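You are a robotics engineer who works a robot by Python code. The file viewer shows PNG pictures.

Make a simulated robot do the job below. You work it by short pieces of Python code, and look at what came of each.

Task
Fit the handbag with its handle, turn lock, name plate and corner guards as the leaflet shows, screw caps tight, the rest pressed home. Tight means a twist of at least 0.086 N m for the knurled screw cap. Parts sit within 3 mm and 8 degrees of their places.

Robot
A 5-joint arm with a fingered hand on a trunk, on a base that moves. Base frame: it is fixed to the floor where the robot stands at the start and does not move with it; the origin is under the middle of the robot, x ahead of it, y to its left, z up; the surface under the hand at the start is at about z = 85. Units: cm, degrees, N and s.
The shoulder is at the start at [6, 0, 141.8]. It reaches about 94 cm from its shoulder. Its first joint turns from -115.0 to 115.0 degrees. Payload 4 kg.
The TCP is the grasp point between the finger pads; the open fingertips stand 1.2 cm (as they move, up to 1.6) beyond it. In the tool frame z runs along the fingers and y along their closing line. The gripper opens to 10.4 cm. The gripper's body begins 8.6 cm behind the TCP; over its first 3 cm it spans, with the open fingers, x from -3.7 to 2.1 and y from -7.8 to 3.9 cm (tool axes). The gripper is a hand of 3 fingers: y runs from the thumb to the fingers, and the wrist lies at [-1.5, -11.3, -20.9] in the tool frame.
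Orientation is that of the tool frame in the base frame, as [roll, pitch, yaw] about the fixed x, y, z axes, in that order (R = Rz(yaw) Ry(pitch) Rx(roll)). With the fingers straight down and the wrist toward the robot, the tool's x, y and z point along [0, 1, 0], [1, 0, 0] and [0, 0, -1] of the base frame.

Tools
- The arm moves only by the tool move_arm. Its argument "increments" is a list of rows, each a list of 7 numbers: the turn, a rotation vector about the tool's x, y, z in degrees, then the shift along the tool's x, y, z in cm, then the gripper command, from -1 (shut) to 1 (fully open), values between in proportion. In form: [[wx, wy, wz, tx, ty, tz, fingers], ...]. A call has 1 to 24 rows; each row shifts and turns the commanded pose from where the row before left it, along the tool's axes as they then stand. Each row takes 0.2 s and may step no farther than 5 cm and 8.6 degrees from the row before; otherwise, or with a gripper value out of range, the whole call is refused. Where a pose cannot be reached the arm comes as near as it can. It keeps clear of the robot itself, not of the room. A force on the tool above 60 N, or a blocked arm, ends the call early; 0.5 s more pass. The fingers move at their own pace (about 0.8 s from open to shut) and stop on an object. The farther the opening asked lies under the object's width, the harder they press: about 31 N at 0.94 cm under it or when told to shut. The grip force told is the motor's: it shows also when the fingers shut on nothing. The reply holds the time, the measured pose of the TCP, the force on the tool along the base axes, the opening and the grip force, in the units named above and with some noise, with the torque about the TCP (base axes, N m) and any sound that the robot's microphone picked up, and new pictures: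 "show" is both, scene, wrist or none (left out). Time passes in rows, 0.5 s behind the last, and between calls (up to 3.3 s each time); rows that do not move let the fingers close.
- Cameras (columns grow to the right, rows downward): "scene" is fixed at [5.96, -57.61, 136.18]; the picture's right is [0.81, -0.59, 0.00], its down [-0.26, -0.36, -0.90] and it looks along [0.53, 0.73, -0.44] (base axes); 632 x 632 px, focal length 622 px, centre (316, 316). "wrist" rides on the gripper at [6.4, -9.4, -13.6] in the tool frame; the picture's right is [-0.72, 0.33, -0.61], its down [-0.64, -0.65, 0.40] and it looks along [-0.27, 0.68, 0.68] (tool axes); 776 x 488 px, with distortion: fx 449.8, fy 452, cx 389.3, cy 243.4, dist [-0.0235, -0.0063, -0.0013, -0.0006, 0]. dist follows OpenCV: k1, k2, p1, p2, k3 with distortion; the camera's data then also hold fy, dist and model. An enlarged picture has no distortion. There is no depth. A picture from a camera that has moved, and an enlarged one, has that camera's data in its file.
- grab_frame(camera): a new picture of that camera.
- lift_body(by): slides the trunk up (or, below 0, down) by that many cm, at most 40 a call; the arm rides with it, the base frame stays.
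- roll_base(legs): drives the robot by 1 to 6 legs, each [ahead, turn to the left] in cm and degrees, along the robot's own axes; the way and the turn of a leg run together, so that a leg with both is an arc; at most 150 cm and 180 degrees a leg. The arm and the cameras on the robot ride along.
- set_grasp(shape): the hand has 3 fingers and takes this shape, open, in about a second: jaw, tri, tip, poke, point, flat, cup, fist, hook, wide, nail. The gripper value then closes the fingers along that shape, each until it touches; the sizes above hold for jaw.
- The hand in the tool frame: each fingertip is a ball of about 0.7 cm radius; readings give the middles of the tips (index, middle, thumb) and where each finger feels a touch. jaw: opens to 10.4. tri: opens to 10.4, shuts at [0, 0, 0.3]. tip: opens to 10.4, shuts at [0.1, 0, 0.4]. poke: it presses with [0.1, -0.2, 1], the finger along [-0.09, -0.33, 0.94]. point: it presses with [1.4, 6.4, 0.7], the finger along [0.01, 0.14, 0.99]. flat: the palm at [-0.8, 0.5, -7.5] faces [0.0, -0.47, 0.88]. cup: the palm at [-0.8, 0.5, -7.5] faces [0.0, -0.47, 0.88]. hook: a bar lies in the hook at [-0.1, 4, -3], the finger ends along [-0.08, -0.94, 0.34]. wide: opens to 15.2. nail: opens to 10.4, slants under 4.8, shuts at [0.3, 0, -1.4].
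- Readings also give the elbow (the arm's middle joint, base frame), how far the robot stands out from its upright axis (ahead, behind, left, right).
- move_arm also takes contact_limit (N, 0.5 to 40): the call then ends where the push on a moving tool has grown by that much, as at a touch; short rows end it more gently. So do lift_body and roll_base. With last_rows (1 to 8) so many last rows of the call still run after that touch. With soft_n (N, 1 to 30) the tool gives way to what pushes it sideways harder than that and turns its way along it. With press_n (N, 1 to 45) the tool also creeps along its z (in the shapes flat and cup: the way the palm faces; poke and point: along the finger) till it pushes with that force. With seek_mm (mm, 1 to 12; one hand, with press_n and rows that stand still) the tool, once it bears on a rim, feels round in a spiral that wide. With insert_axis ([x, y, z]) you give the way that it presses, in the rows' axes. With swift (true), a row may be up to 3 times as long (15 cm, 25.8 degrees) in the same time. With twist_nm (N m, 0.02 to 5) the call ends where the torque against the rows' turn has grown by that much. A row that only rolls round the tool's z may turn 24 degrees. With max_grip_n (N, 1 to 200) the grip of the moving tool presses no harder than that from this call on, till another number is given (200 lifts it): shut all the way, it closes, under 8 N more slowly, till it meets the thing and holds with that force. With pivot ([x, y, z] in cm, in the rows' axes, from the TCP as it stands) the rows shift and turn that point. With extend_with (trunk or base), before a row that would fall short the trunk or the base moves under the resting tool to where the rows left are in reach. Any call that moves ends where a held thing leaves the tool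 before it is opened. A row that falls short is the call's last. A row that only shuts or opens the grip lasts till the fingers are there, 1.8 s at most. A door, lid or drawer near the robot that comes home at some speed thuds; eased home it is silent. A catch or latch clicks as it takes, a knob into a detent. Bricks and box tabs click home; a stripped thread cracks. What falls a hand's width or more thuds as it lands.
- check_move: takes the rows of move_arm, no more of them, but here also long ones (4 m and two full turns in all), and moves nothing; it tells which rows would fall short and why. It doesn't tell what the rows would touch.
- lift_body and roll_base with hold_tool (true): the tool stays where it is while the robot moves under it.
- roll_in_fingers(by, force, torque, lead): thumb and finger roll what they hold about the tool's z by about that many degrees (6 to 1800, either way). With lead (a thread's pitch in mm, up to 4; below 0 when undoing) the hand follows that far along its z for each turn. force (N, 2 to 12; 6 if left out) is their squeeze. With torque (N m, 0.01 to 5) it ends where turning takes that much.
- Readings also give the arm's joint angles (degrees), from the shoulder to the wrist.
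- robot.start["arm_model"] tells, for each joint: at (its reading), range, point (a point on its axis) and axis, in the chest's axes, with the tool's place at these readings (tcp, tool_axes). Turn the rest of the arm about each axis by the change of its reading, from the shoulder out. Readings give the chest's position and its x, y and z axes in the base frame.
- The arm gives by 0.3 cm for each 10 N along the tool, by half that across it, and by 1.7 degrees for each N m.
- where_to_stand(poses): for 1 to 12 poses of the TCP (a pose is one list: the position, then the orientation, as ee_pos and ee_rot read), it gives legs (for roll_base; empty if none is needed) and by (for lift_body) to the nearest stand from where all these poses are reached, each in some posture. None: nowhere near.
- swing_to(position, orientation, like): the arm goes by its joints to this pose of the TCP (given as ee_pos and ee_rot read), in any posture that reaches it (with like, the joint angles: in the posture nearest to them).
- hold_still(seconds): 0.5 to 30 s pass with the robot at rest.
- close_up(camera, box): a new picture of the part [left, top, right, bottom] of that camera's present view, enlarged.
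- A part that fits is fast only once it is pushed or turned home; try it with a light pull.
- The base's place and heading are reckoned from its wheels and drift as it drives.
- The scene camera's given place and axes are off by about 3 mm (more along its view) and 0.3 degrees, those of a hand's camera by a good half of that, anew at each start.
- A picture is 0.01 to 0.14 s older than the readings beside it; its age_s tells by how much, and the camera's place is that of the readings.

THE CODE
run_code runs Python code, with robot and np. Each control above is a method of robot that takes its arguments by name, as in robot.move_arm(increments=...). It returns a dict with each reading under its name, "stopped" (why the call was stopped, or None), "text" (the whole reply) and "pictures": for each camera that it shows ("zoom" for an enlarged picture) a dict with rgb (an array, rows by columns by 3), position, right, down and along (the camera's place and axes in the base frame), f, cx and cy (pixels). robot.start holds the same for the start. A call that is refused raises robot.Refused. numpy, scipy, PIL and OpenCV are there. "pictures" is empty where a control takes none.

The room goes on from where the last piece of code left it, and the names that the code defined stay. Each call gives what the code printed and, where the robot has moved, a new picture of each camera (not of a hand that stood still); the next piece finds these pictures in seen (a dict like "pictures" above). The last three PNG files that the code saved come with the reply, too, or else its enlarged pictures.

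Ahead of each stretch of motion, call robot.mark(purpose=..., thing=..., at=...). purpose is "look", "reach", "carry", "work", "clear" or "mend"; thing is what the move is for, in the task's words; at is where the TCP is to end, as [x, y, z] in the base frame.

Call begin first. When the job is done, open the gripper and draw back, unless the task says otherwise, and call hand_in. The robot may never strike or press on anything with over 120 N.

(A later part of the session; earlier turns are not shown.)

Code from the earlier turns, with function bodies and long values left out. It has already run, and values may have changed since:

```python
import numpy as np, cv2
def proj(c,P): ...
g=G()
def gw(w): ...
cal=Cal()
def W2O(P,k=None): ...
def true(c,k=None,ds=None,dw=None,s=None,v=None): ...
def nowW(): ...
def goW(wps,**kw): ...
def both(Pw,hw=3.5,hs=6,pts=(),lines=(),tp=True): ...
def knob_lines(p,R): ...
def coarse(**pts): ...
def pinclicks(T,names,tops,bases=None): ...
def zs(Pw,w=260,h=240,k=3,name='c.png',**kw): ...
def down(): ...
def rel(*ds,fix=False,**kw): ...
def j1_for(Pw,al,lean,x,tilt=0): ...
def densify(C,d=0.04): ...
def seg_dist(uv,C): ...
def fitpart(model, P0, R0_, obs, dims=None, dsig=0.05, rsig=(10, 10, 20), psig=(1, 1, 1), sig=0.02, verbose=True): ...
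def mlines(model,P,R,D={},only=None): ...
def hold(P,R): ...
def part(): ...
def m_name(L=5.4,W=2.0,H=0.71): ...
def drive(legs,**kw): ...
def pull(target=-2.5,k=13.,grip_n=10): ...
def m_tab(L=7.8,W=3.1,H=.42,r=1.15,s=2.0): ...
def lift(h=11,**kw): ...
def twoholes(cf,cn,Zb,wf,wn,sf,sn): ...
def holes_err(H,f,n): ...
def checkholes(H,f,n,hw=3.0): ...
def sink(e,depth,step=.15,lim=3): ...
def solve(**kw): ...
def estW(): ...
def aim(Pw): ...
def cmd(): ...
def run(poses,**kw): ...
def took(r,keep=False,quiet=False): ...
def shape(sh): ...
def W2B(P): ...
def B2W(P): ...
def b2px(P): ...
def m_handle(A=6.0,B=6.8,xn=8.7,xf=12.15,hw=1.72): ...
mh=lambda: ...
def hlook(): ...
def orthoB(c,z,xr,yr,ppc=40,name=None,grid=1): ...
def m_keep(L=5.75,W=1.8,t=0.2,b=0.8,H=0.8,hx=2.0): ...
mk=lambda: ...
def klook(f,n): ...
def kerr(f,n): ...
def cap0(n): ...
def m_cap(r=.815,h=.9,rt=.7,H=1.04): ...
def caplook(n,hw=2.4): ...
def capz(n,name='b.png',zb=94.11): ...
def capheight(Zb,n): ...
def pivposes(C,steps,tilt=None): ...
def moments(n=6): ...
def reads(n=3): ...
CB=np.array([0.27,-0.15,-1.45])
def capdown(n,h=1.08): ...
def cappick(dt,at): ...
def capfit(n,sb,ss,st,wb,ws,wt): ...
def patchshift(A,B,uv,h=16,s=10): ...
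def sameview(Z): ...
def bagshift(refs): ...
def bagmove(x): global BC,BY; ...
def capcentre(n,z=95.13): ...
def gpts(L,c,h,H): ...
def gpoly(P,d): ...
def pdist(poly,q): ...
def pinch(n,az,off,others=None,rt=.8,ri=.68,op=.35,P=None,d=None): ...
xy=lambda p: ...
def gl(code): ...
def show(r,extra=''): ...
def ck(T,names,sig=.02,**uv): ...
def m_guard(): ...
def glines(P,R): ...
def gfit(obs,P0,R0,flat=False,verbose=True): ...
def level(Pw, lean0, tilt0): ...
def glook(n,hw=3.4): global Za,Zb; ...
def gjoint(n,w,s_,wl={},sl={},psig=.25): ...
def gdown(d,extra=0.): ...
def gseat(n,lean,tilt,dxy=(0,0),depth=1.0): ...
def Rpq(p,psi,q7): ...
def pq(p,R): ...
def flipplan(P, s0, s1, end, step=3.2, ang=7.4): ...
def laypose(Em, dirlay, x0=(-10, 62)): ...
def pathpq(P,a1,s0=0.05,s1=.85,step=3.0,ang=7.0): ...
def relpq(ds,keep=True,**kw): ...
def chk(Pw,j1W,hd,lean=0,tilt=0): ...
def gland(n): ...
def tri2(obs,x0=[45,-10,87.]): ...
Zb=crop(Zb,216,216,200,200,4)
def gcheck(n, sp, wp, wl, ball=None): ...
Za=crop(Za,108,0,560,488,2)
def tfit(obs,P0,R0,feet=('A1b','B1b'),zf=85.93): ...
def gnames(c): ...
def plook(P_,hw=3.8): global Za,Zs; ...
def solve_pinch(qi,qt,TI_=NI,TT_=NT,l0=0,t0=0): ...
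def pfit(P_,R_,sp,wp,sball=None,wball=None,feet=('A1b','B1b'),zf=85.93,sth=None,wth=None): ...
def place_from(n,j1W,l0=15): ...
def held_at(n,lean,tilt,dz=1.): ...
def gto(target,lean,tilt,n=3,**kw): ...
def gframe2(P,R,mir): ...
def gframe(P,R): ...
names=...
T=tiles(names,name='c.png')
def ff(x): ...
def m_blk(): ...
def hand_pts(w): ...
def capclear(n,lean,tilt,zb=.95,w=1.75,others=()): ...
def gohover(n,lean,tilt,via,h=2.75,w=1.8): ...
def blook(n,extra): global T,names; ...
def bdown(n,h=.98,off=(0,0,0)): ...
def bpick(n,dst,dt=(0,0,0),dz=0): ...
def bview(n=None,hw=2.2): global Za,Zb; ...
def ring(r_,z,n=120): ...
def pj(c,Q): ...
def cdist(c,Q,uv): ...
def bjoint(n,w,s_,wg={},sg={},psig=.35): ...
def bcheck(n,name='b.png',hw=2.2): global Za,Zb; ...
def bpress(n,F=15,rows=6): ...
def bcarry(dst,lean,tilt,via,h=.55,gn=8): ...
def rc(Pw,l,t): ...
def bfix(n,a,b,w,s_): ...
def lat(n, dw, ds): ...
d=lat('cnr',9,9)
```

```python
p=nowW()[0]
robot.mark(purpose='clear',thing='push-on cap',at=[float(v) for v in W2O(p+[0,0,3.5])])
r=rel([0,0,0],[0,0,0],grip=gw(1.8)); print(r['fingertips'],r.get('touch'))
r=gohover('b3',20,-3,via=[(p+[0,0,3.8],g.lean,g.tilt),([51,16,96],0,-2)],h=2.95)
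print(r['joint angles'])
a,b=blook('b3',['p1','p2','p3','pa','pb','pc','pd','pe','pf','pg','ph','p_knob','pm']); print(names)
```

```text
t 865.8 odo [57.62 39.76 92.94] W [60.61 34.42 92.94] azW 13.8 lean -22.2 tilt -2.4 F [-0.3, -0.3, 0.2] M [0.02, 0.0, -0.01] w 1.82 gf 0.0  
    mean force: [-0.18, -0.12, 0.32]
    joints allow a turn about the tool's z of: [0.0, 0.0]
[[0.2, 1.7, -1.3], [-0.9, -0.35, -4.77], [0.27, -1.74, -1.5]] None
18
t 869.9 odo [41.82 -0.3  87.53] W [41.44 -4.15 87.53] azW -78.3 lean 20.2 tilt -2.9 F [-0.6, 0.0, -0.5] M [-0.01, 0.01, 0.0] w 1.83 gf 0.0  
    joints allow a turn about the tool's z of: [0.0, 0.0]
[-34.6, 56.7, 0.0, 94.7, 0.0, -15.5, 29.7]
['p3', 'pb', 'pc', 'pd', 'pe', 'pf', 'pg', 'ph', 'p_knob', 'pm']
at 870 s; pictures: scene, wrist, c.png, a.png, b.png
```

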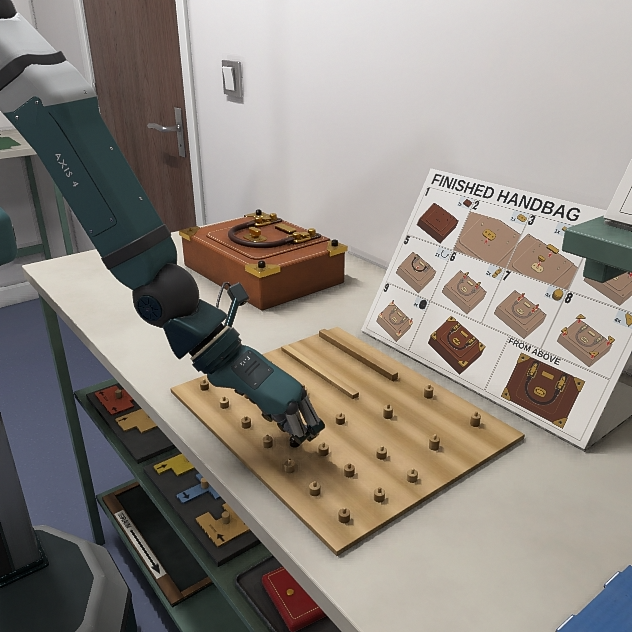

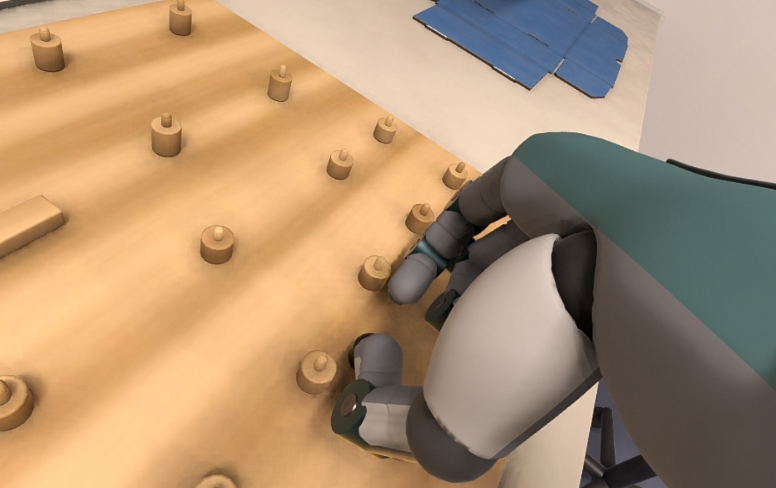

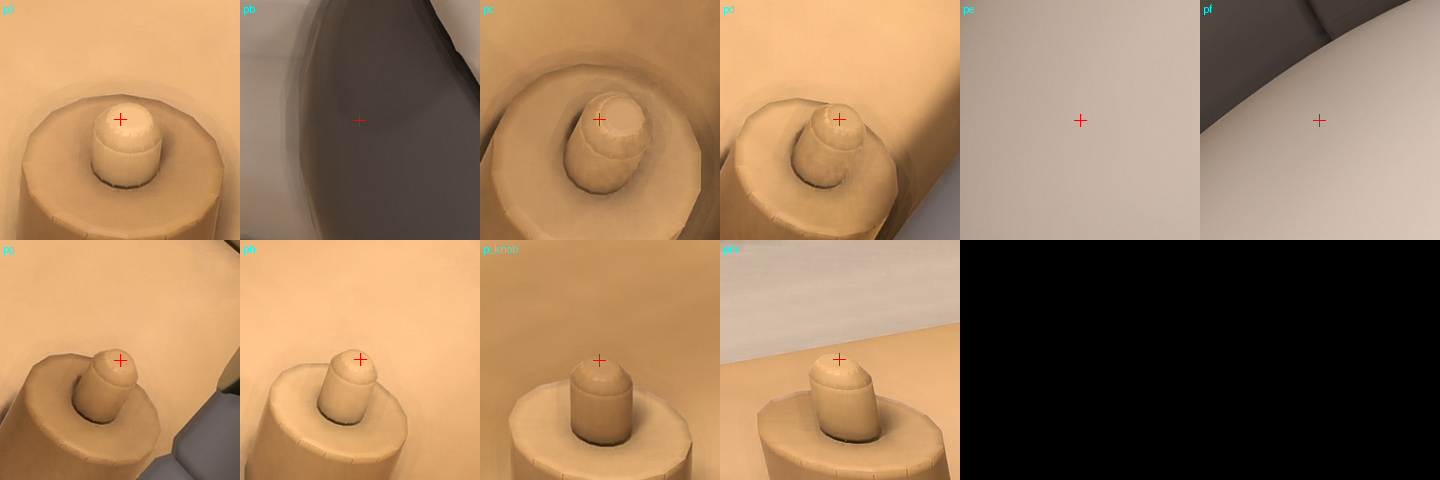

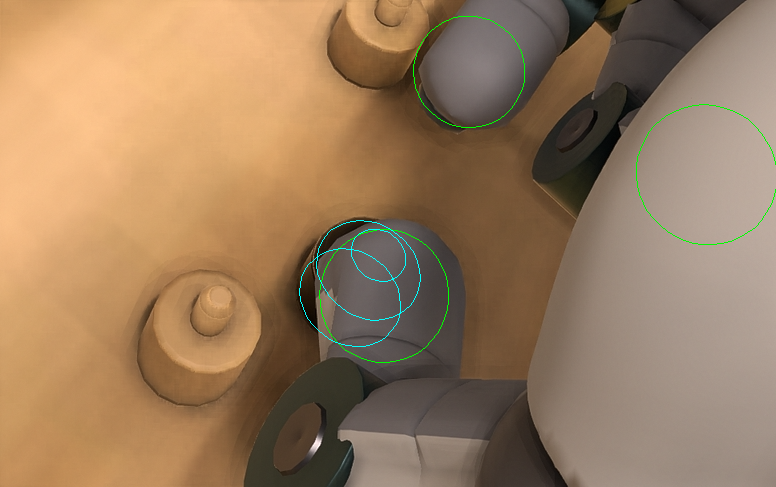

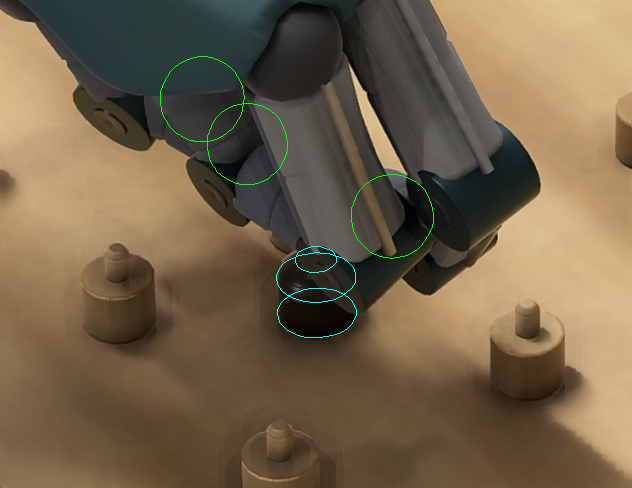

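```python
ck(T,names,p3=(128,116),pc=(621,115),pd=(842,112),pg=(117,357),ph=(355,357),p_knob=(602,366),pm=(838,360))
solve(only=cal.k)
print(nowW()[0], estW())
a,b=both(cap0('b3')+[0,0,.7],1.8,3.5,lines=mlines(m_blk,cap0('b3'),np.eye(3)))
```

```text
rms cm 0.050 worst [(('cnr_t', 22, 'W'), [0.12, 0.03]), (('q4', 22, 'W'), [0.1, 0.05]), (('pi', 22, 'W'), [-0.07, -0.07])]
stand 22 [ 4.483 -0.107 -4.996] view [ 0.039  0.079  0.053 -0.039  0.017 -0.18 ]
[41.407 -4.051 87.424] [41.407 -4.051 87.424]
at 870 s; pictures: a.png, b.png
```

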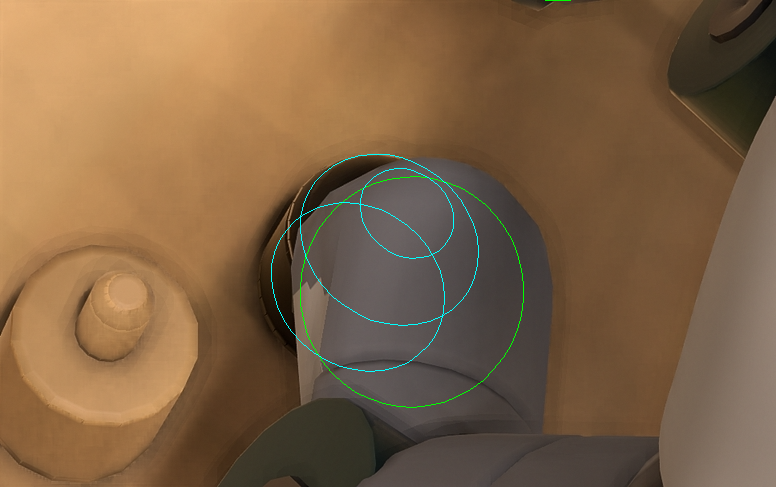

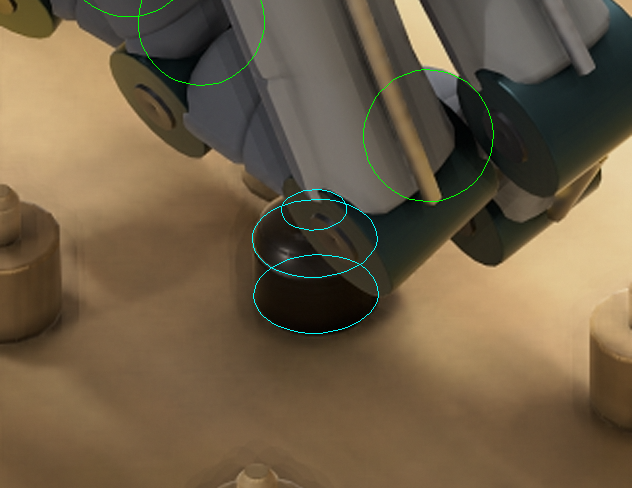

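```python
bfix('b3',a,b,dict(bot=[(260,280),(268,245),(268,315),(290,348)],sh=[(287,232),(295,198),(320,171),(370,155)]),dict(bot=[(254,297),(275,323),(316,334),(355,325)]))
CS=np.array([.26,-.15,-1.25])
a,b=bdown('b3',h=.77,off=CS-CB)
p,R=nowW(); print(R.T@(cap0('b3')+[0,0,.77]-p), (p+R@CS)[2]-85.93)
```

```text
shift [0.059 0.075] rms 0.015
[41.216 -3.874 85.93 ]
[ 0.033  0.003 -1.977]
t 871.5 odo [42.05 -0.36 85.64] W [41.64 -4.2  85.64] azW -78.3 lean 20.2 tilt -2.9 F [1.0, -0.3, 0.1] M [0.01, -0.03, 0.0] w 1.83 gf 0.0  
    joints allow a turn about the tool's z of: [0.0, 0.0]
None
[ 0.235 -0.205 -1.214] 0.8148174467188909
at 872 s; pictures: scene, wrist, a.png, b.png
```

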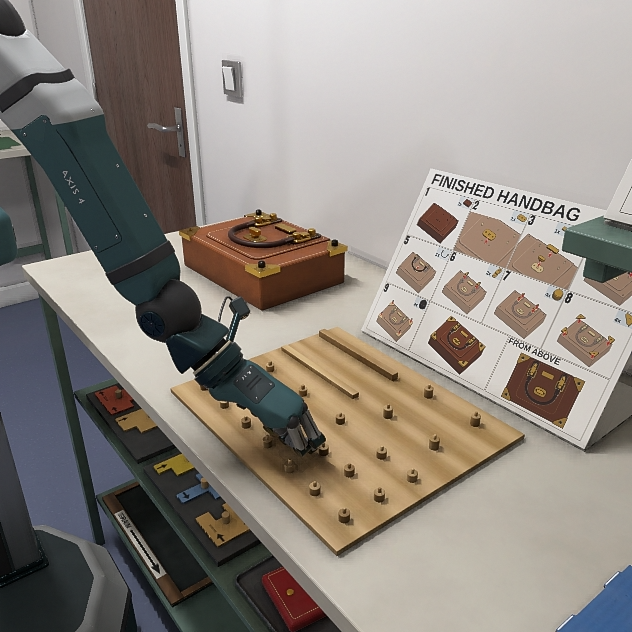

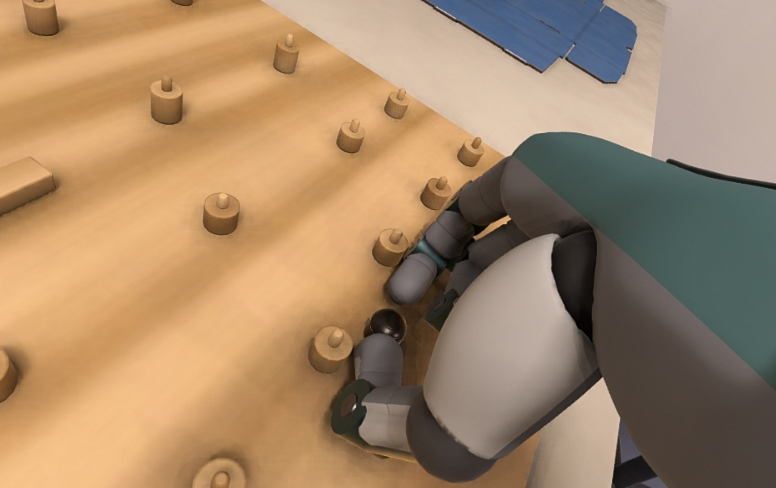

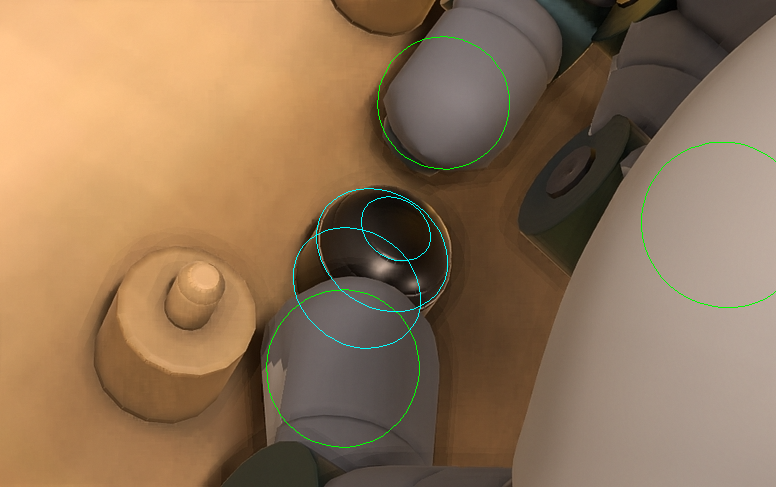

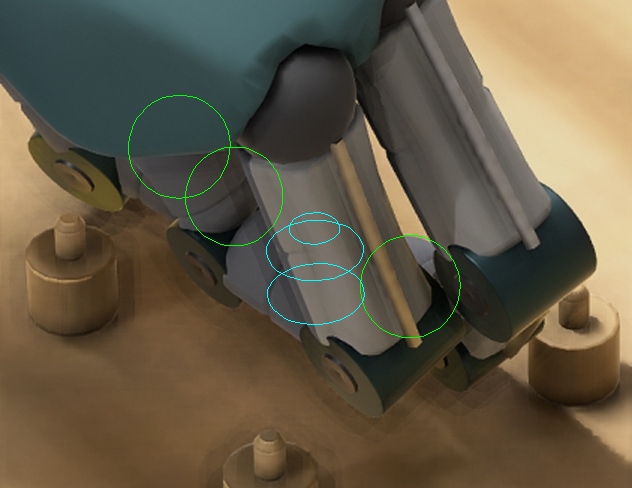

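```python
bpick('b3','cnl',dt=(-.02,-.03,0),dz=-.04)
```

```text
t 873.0 odo [41.82 -0.28 85.55] W [41.42 -4.1  85.55] azW -78.3 lean 20.2 tilt -2.9 F [-0.3, -0.1, 0.0] M [0.0, 0.01, 0.02] w 0.93 gf 7.2  
    mean force: [0.0, -0.01, -0.19]
    touch: [[0.13, 0.58, -1.17], -, [0.28, -0.7, -1.24]]
    joints allow a turn about the tool's z of: [0.0, 0.0]
[[0.33, 1.07, -1.32], [-0.83, -0.24, -5.4], [0.31, -1.31, -1.61]] [[0.13, 0.58, -1.17], None, [0.28, -0.7, -1.24]]
in hand [-0.02  -0.223 -0.486] part rpy now [0. 0. 0.] tool az -78.4
t 874.3 odo [41.84 -0.23 87.34] W [41.45 -4.05 87.34] azW -78.3 lean 20.2 tilt -2.9 F [-0.4, -0.6, 0.9] M [0.02, 0.0, -0.01] w 0.92 gf 6.9  
    touch: [[0.17, 0.65, -1.11], -, [0.3, -0.68, -1.2]]
    joints allow a turn about the tool's z of: [0.0, 0.0]
[[0.33, 1.07, -1.32], [-0.81, -0.21, -5.96], [0.31, -1.31, -1.61]] [[0.17, 0.65, -1.11], None, [0.3, -0.68, -1.2]]
at 874 s; pictures: scene, wrist, a.png, b.png
```

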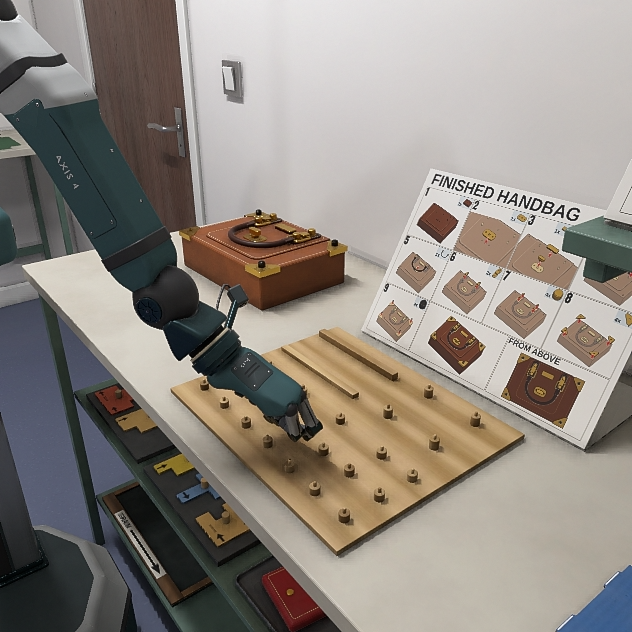

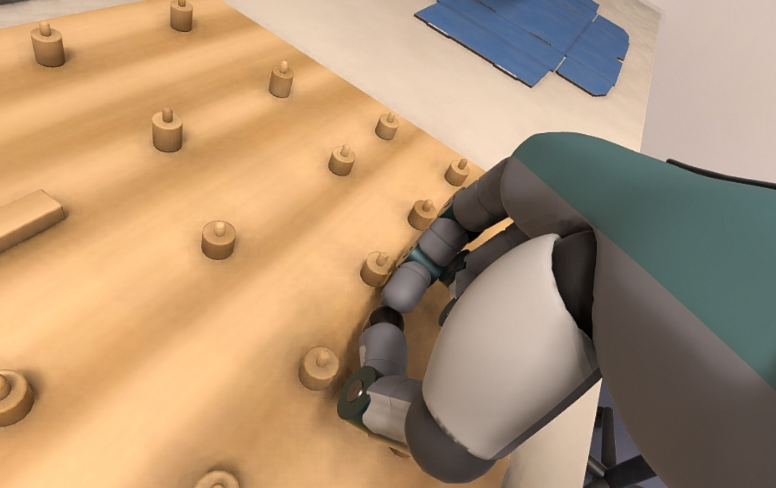

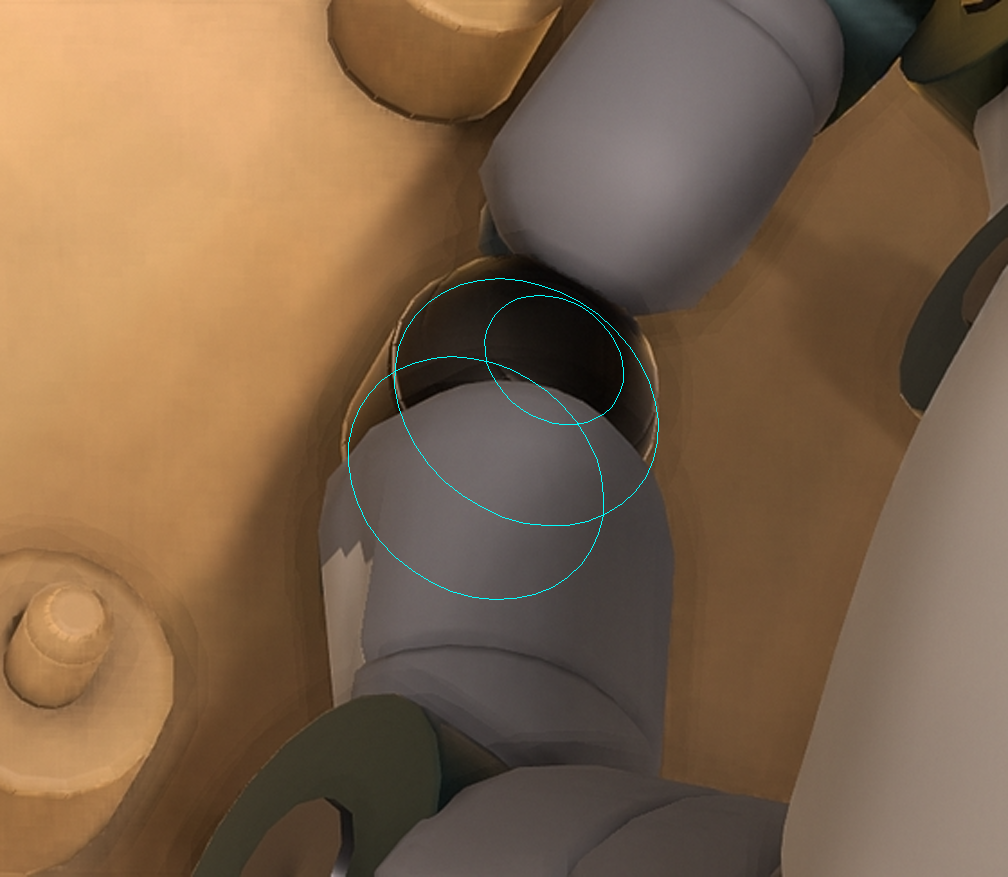

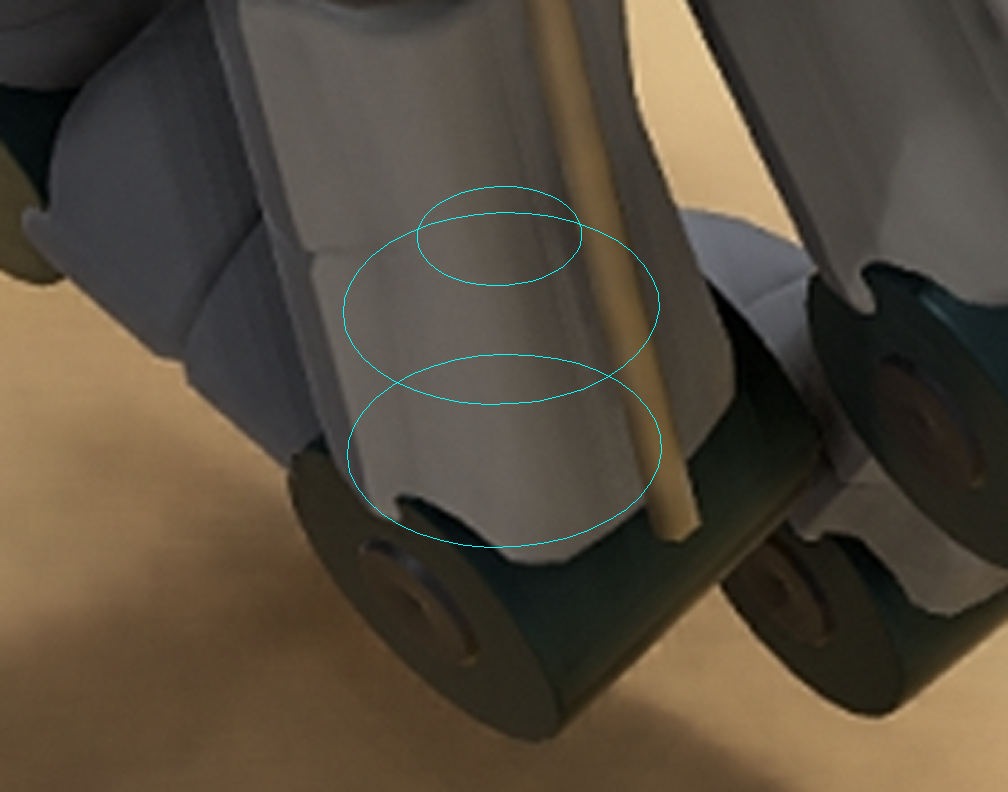

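```python
g.Pt=g.Pt+[.05,.06,0]
bcarry('cnl',20,-3,via=[[49,18,97],[55,48,98.5]],h=.7,gn=7)
```

```text
t 879.3 odo [53.64 66.37 94.63] W [59.   61.27 94.63] azW -13.1 lean 20.1 tilt -3.3 F [0.1, 0.6, -0.5] M [0.0, -0.01, 0.02] w 0.90 gf 7.0  
    touch: [[0.2, 0.67, -1.08], -, [0.34, -0.69, -1.25]]
    joints allow a turn about the tool's z of: [0.0, 0.0]
[[0.37, 1.07, -1.41], [-0.81, -0.21, -5.96], [0.22, -1.28, -1.51]] [[0.2, 0.67, -1.08], None, [0.34, -0.69, -1.25]] [-99.9, 40.7, 0.0, 112.8, 0.0, -18.1, 29.5]
at 879 s; pictures: scene, wrist, a.png, b.png
```

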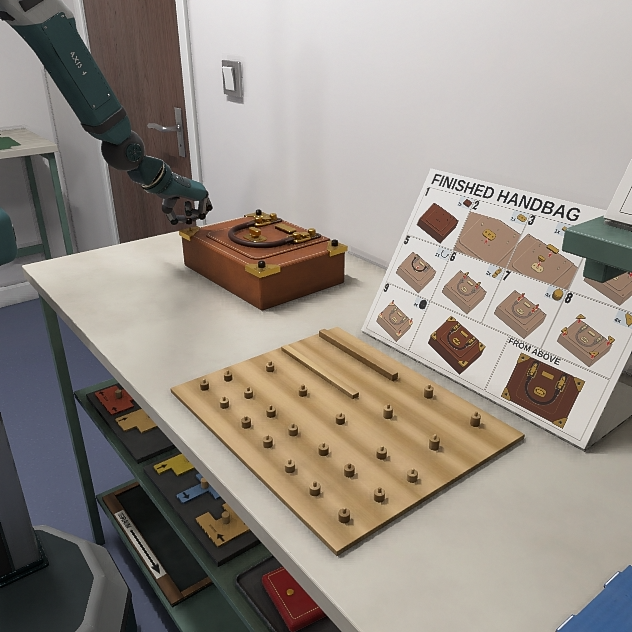

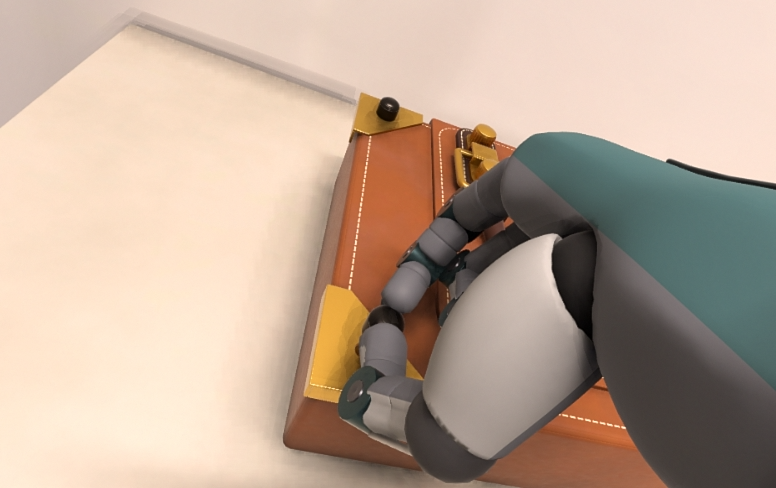

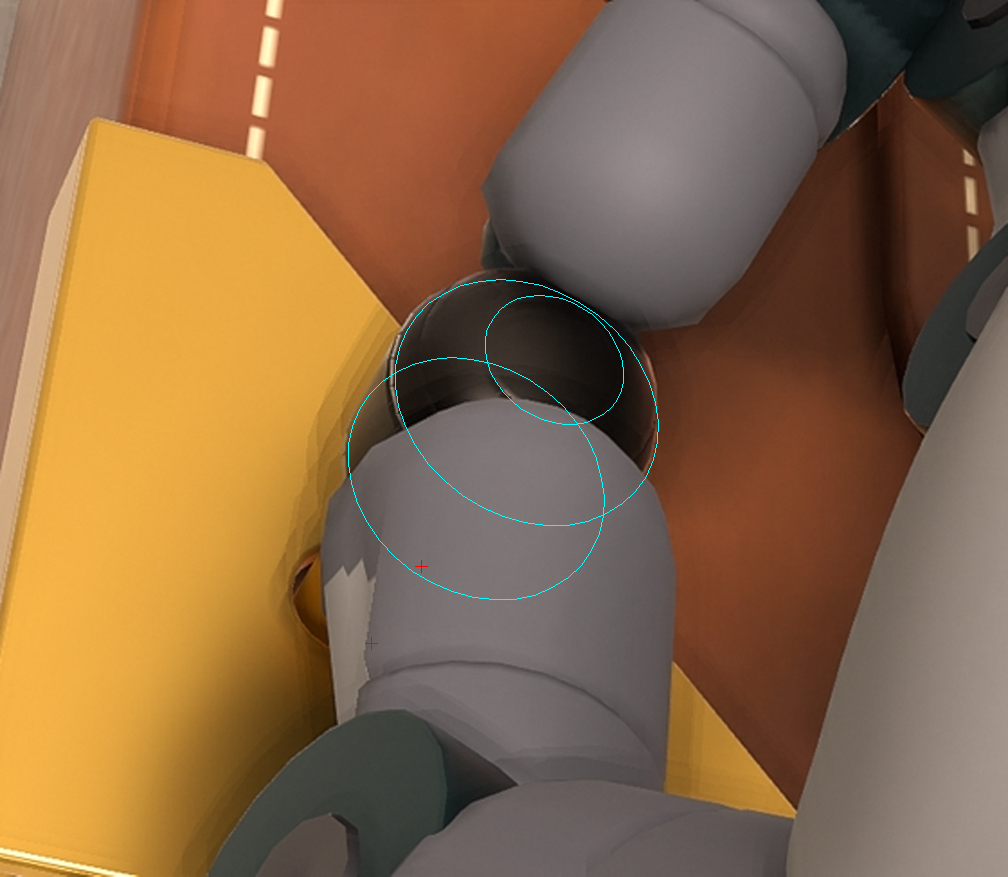

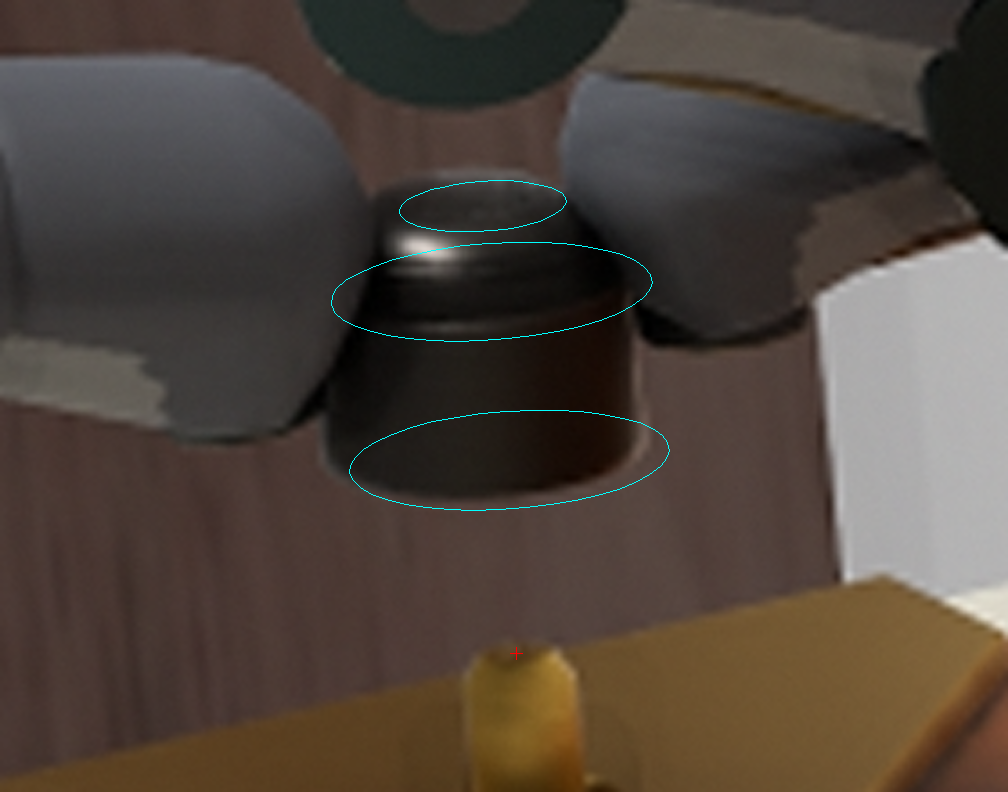

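```python
P,R,e=bjoint('cnl',dict(bot=[(345,455),(349,428),(349,478)],sh=[(390,370),(397,335),(420,302),(460,278),(495,268),(393,400),(403,424),(656,400),(650,455)]),
 dict(bot=[(326,455),(345,478),(400,495),(470,500),(550,490),(610,468),(638,435)],sh=[(460,327),(560,318),(628,290)]),
 wg=dict(hole=[(293,595),(302,565),(318,548),(305,625),(326,645)],B1=(95,119),B2=(263,161)),sg=dict(t=(519,654)))
print(g.Pt+g.Rt@[0,0,.77], level(cal.L['cnl_t'],g.lean,g.tilt))
```

```text
cap [58.426 61.011 95.052] axis tilt [1.3 0.9] rms 0.009 max 0.030 sd [0.03 0.04 0.02 0.92 0.9 ] hand off [-0.18 -0.17  0.07] in hand [ 0.07 -0.17 -0.52] guard [-0.    0.    0.41]
 to pin [ 0.127  0.149 -0.987]
[ 0.349 -0.111 -1.234] (array([21.433, -4.405]), np.float64(64.8505053668984))
at 879 s; pictures: a.png, b.png
```

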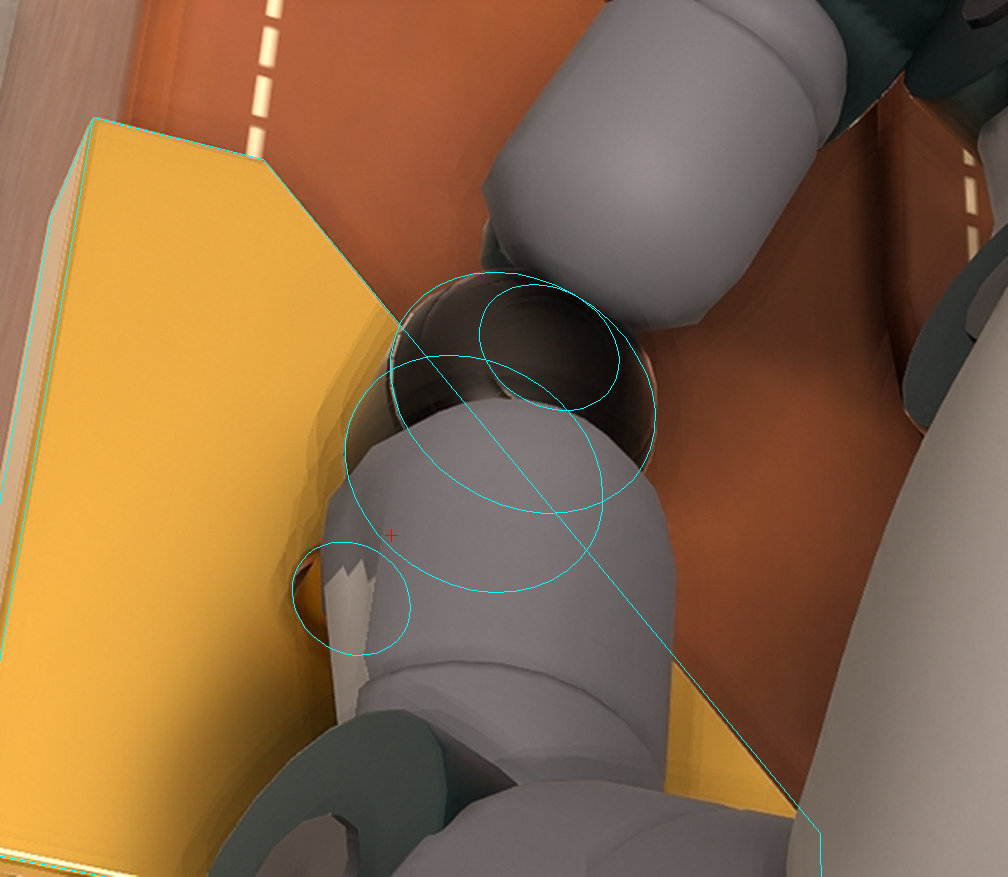

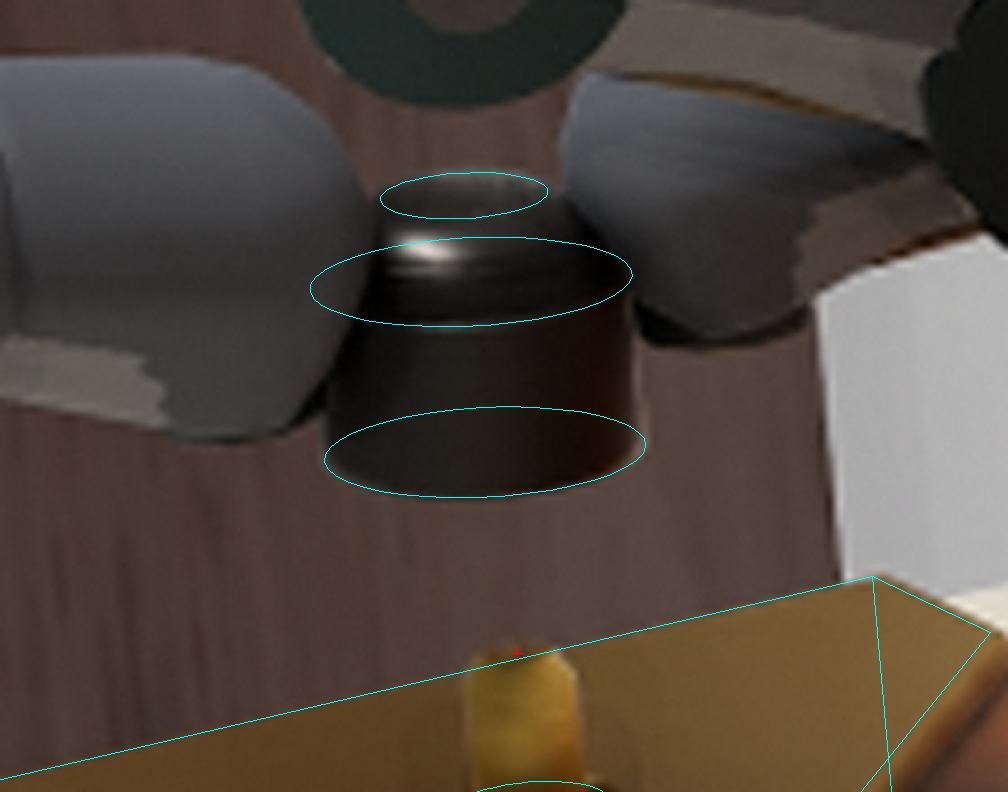

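```python
r=gto(cal.L['cnl_t']+[0.01,0,.18],21,-4.2,contact_limit=2.5); print(r['fingertips'],r.get('touch')); bview('cnl')
```

```text
t 880.4 odo [53.86 66.47 93.77] W [59.23 61.35 93.77] azW -13.4 lean 21.3 tilt -4.5 F [0.7, 0.0, 1.0] M [-0.02, 0.02, 0.01] w 0.90 gf 7.3  
    touch: [[0.29, 0.65, -1.12], -, [0.21, -0.7, -1.29]]
    joints allow a turn about the tool's z of: [0.0, 0.0]
[[0.37, 1.07, -1.41], [-0.81, -0.21, -5.96], [0.22, -1.28, -1.51]] [[0.29, 0.65, -1.12], None, [0.21, -0.7, -1.29]]
at 880 s; pictures: scene, wrist, a.png, b.png
```

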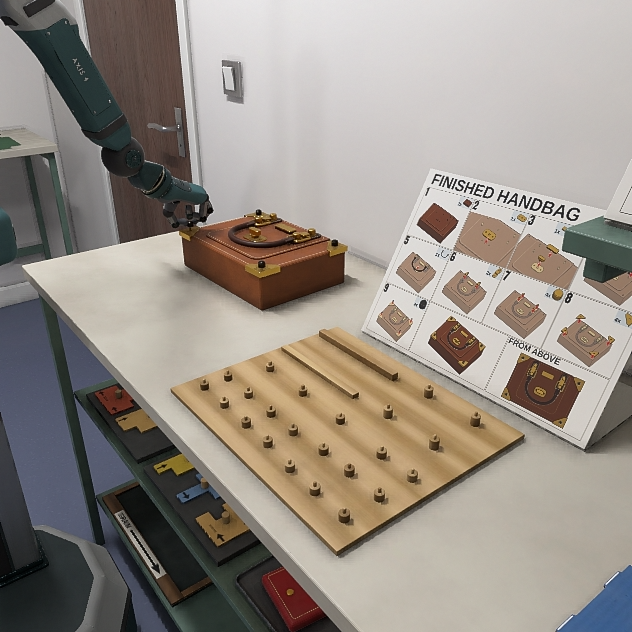

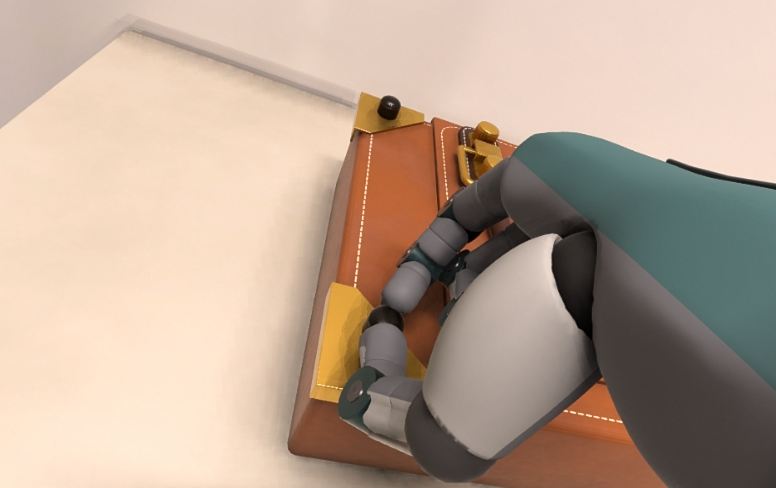

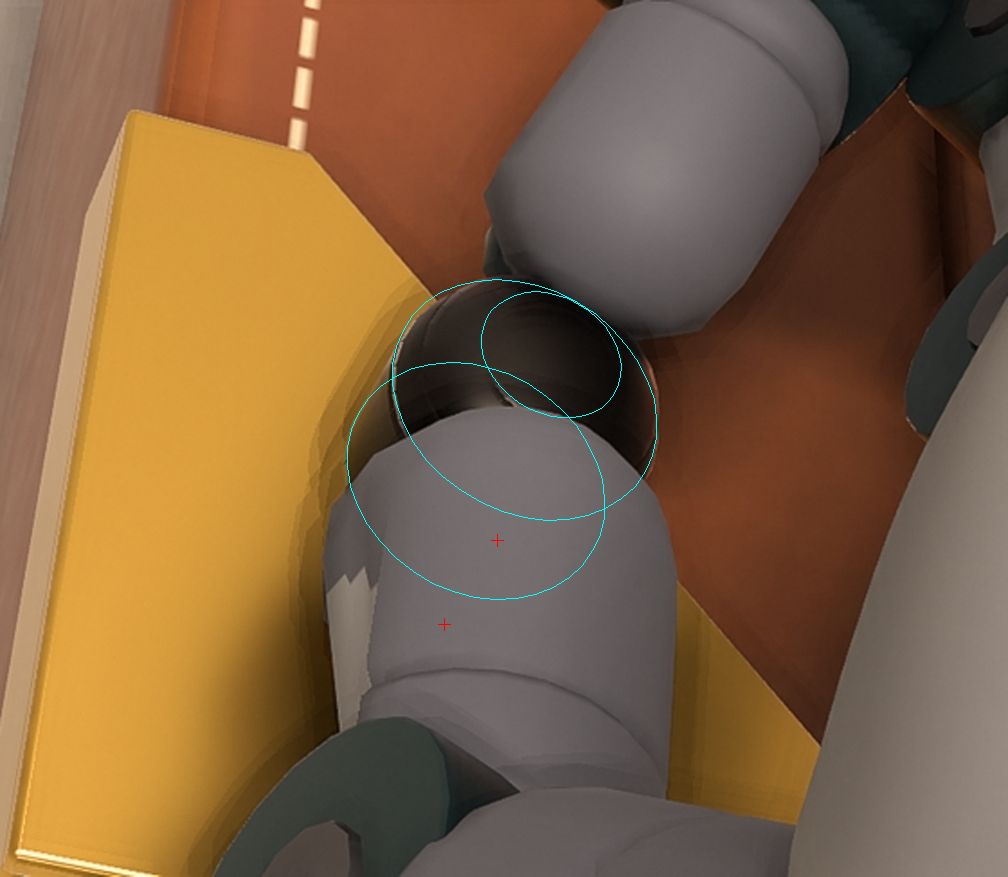

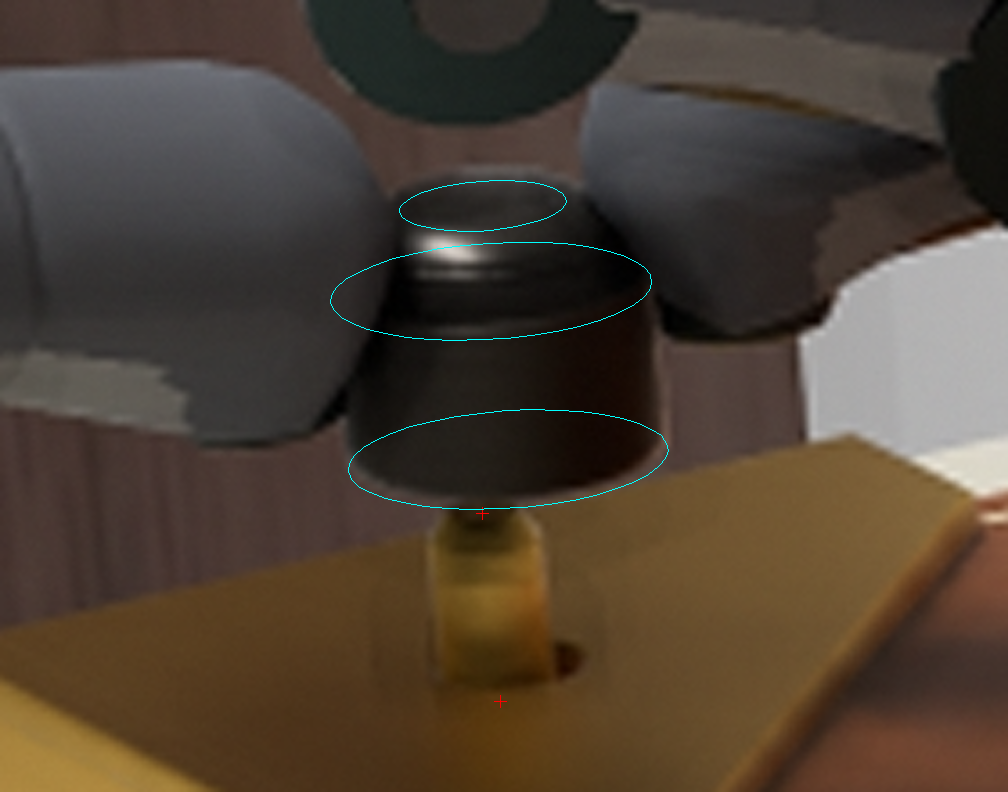

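```python
P,R,e=bjoint('cnl',dict(bot=[(347,460),(352,432),(351,485)],sh=[(392,378),(399,342),(422,309),(462,285),(497,276),(395,407),(405,432),(658,407),(652,460)]),
 dict(bot=[(349,458),(368,480),(420,496),(490,501),(570,491),(630,468),(660,435)],sh=[(480,327),(580,318),(650,290)]),
 wg=dict(B1=(132,111),B2=(309,153),C=(14,855)),sg=dict(t=(485,514),B1=(851,434),B2=(972,497)))
print(g.Pt+g.Rt@[0,0,.77], level(cal.L['cnl_t'],g.lean,g.tilt))
```

```text
cap [58.674 61.11  94.346] axis tilt [1.1 0.7] rms 0.011 max 0.034 sd [0.03 0.04 0.02 0.96 0.95] hand off [-0.07 -0.24  0.1 ] in hand [ 0.08 -0.21 -0.55] guard [ 0.01 -0.01 -0.08]
 to pin [-0.121  0.05  -0.281]
[ 0.365 -0.134 -1.261] (array([22.14 , -5.396]), np.float64(64.62578957100276))
at 880 s; pictures: a.png, b.png
```

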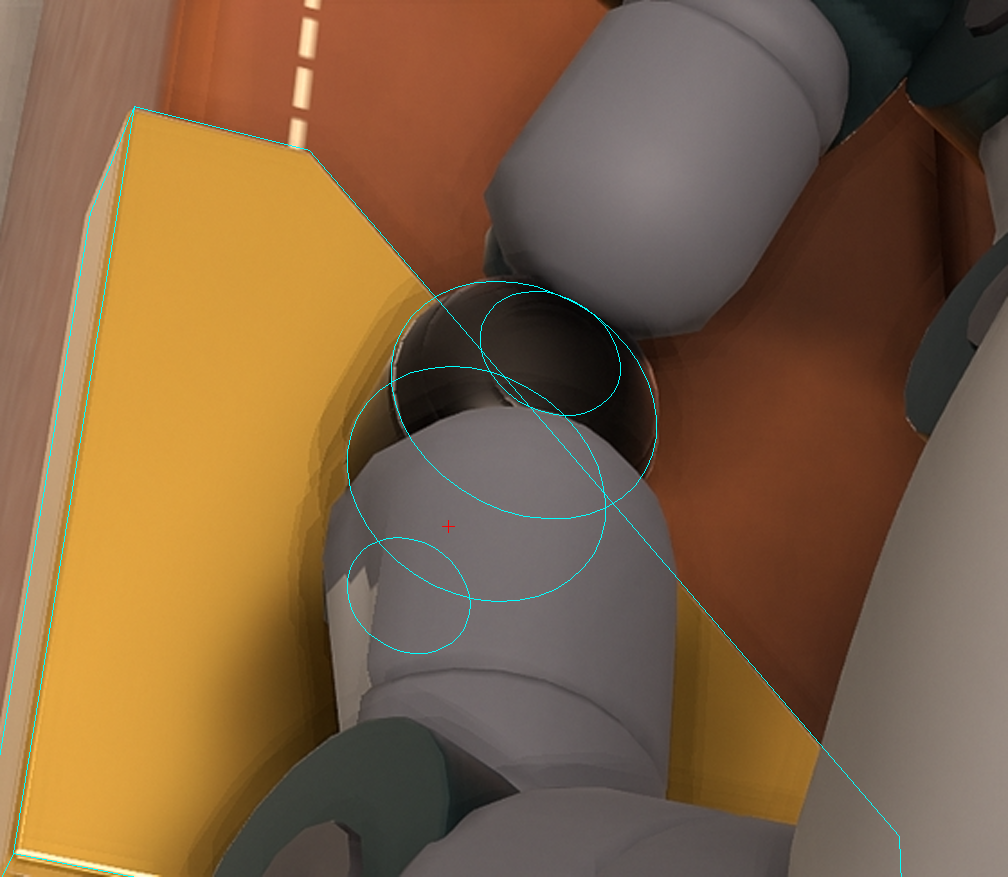

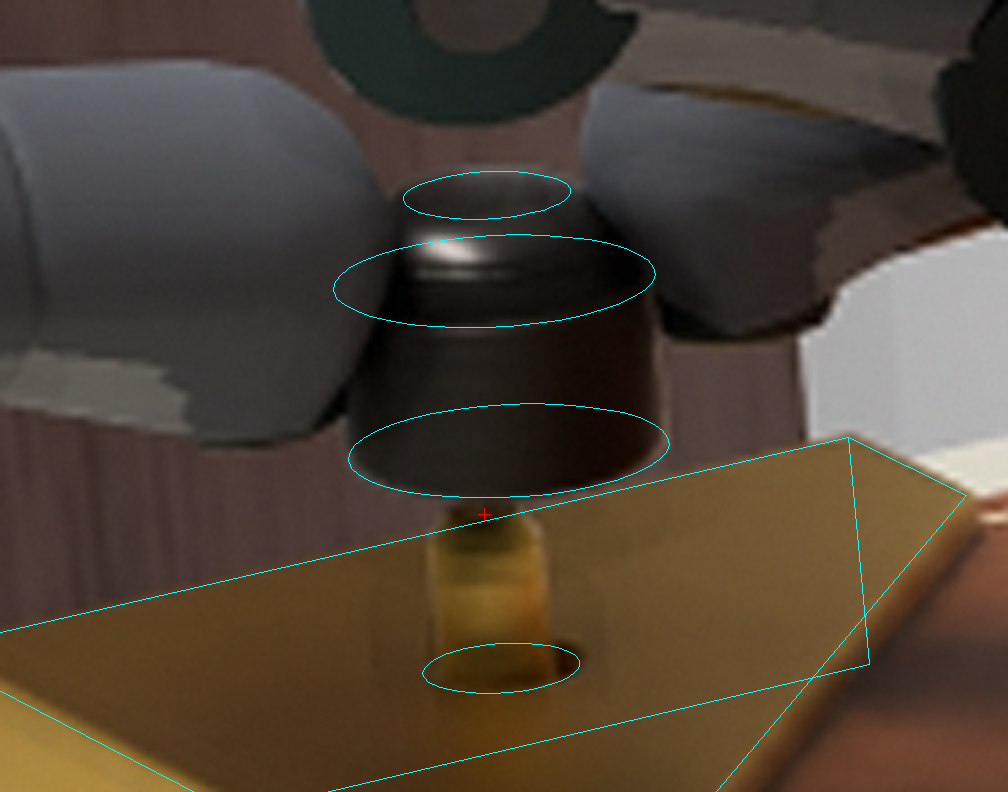

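```python
g.hoff=np.zeros(3)
r=rel([-.11,.04,-.05],*[[0,0,-.14]]*8,grip=-1,max_grip_n=7,contact_limit=2.5); print(r['stopped'],r['fingertips'],r.get('touch')); bcheck('cnl')
```

```text
t 882.7 odo [53.7  66.52 92.98] W [59.07 61.41 92.98] azW -13.4 lean 21.4 tilt -4.6 F [-0.1, -0.3, 1.7] M [-0.01, -0.04, -0.01] w 0.91 gf 7.0 STOP: stopped in row 9: the force on the tool changed by as much as was asked; the commanded pose now lies on the row's line, as far along as the tool got 
    touch: [[0.24, 0.63, -1.1], -, [0.3, -0.79, -1.31]]
    joints allow a turn about the tool's z of: [0.0, 0.0]
    stopped in row 9: the force on the tool changed by as much as was asked; the commanded pose now lies on the row's line, as far along as the tool got
stopped in row 9: the force on the tool changed by as much as was asked; the commanded pose now lies on the row's line, as far along as the tool got [[0.37, 1.07, -1.41], [-0.81, -0.21, -5.96], [0.22, -1.28, -1.51]] [[0.24, 0.63, -1.1], None, [0.3, -0.79, -1.31]]
at 883 s; pictures: scene, wrist, a.png, b.png
```

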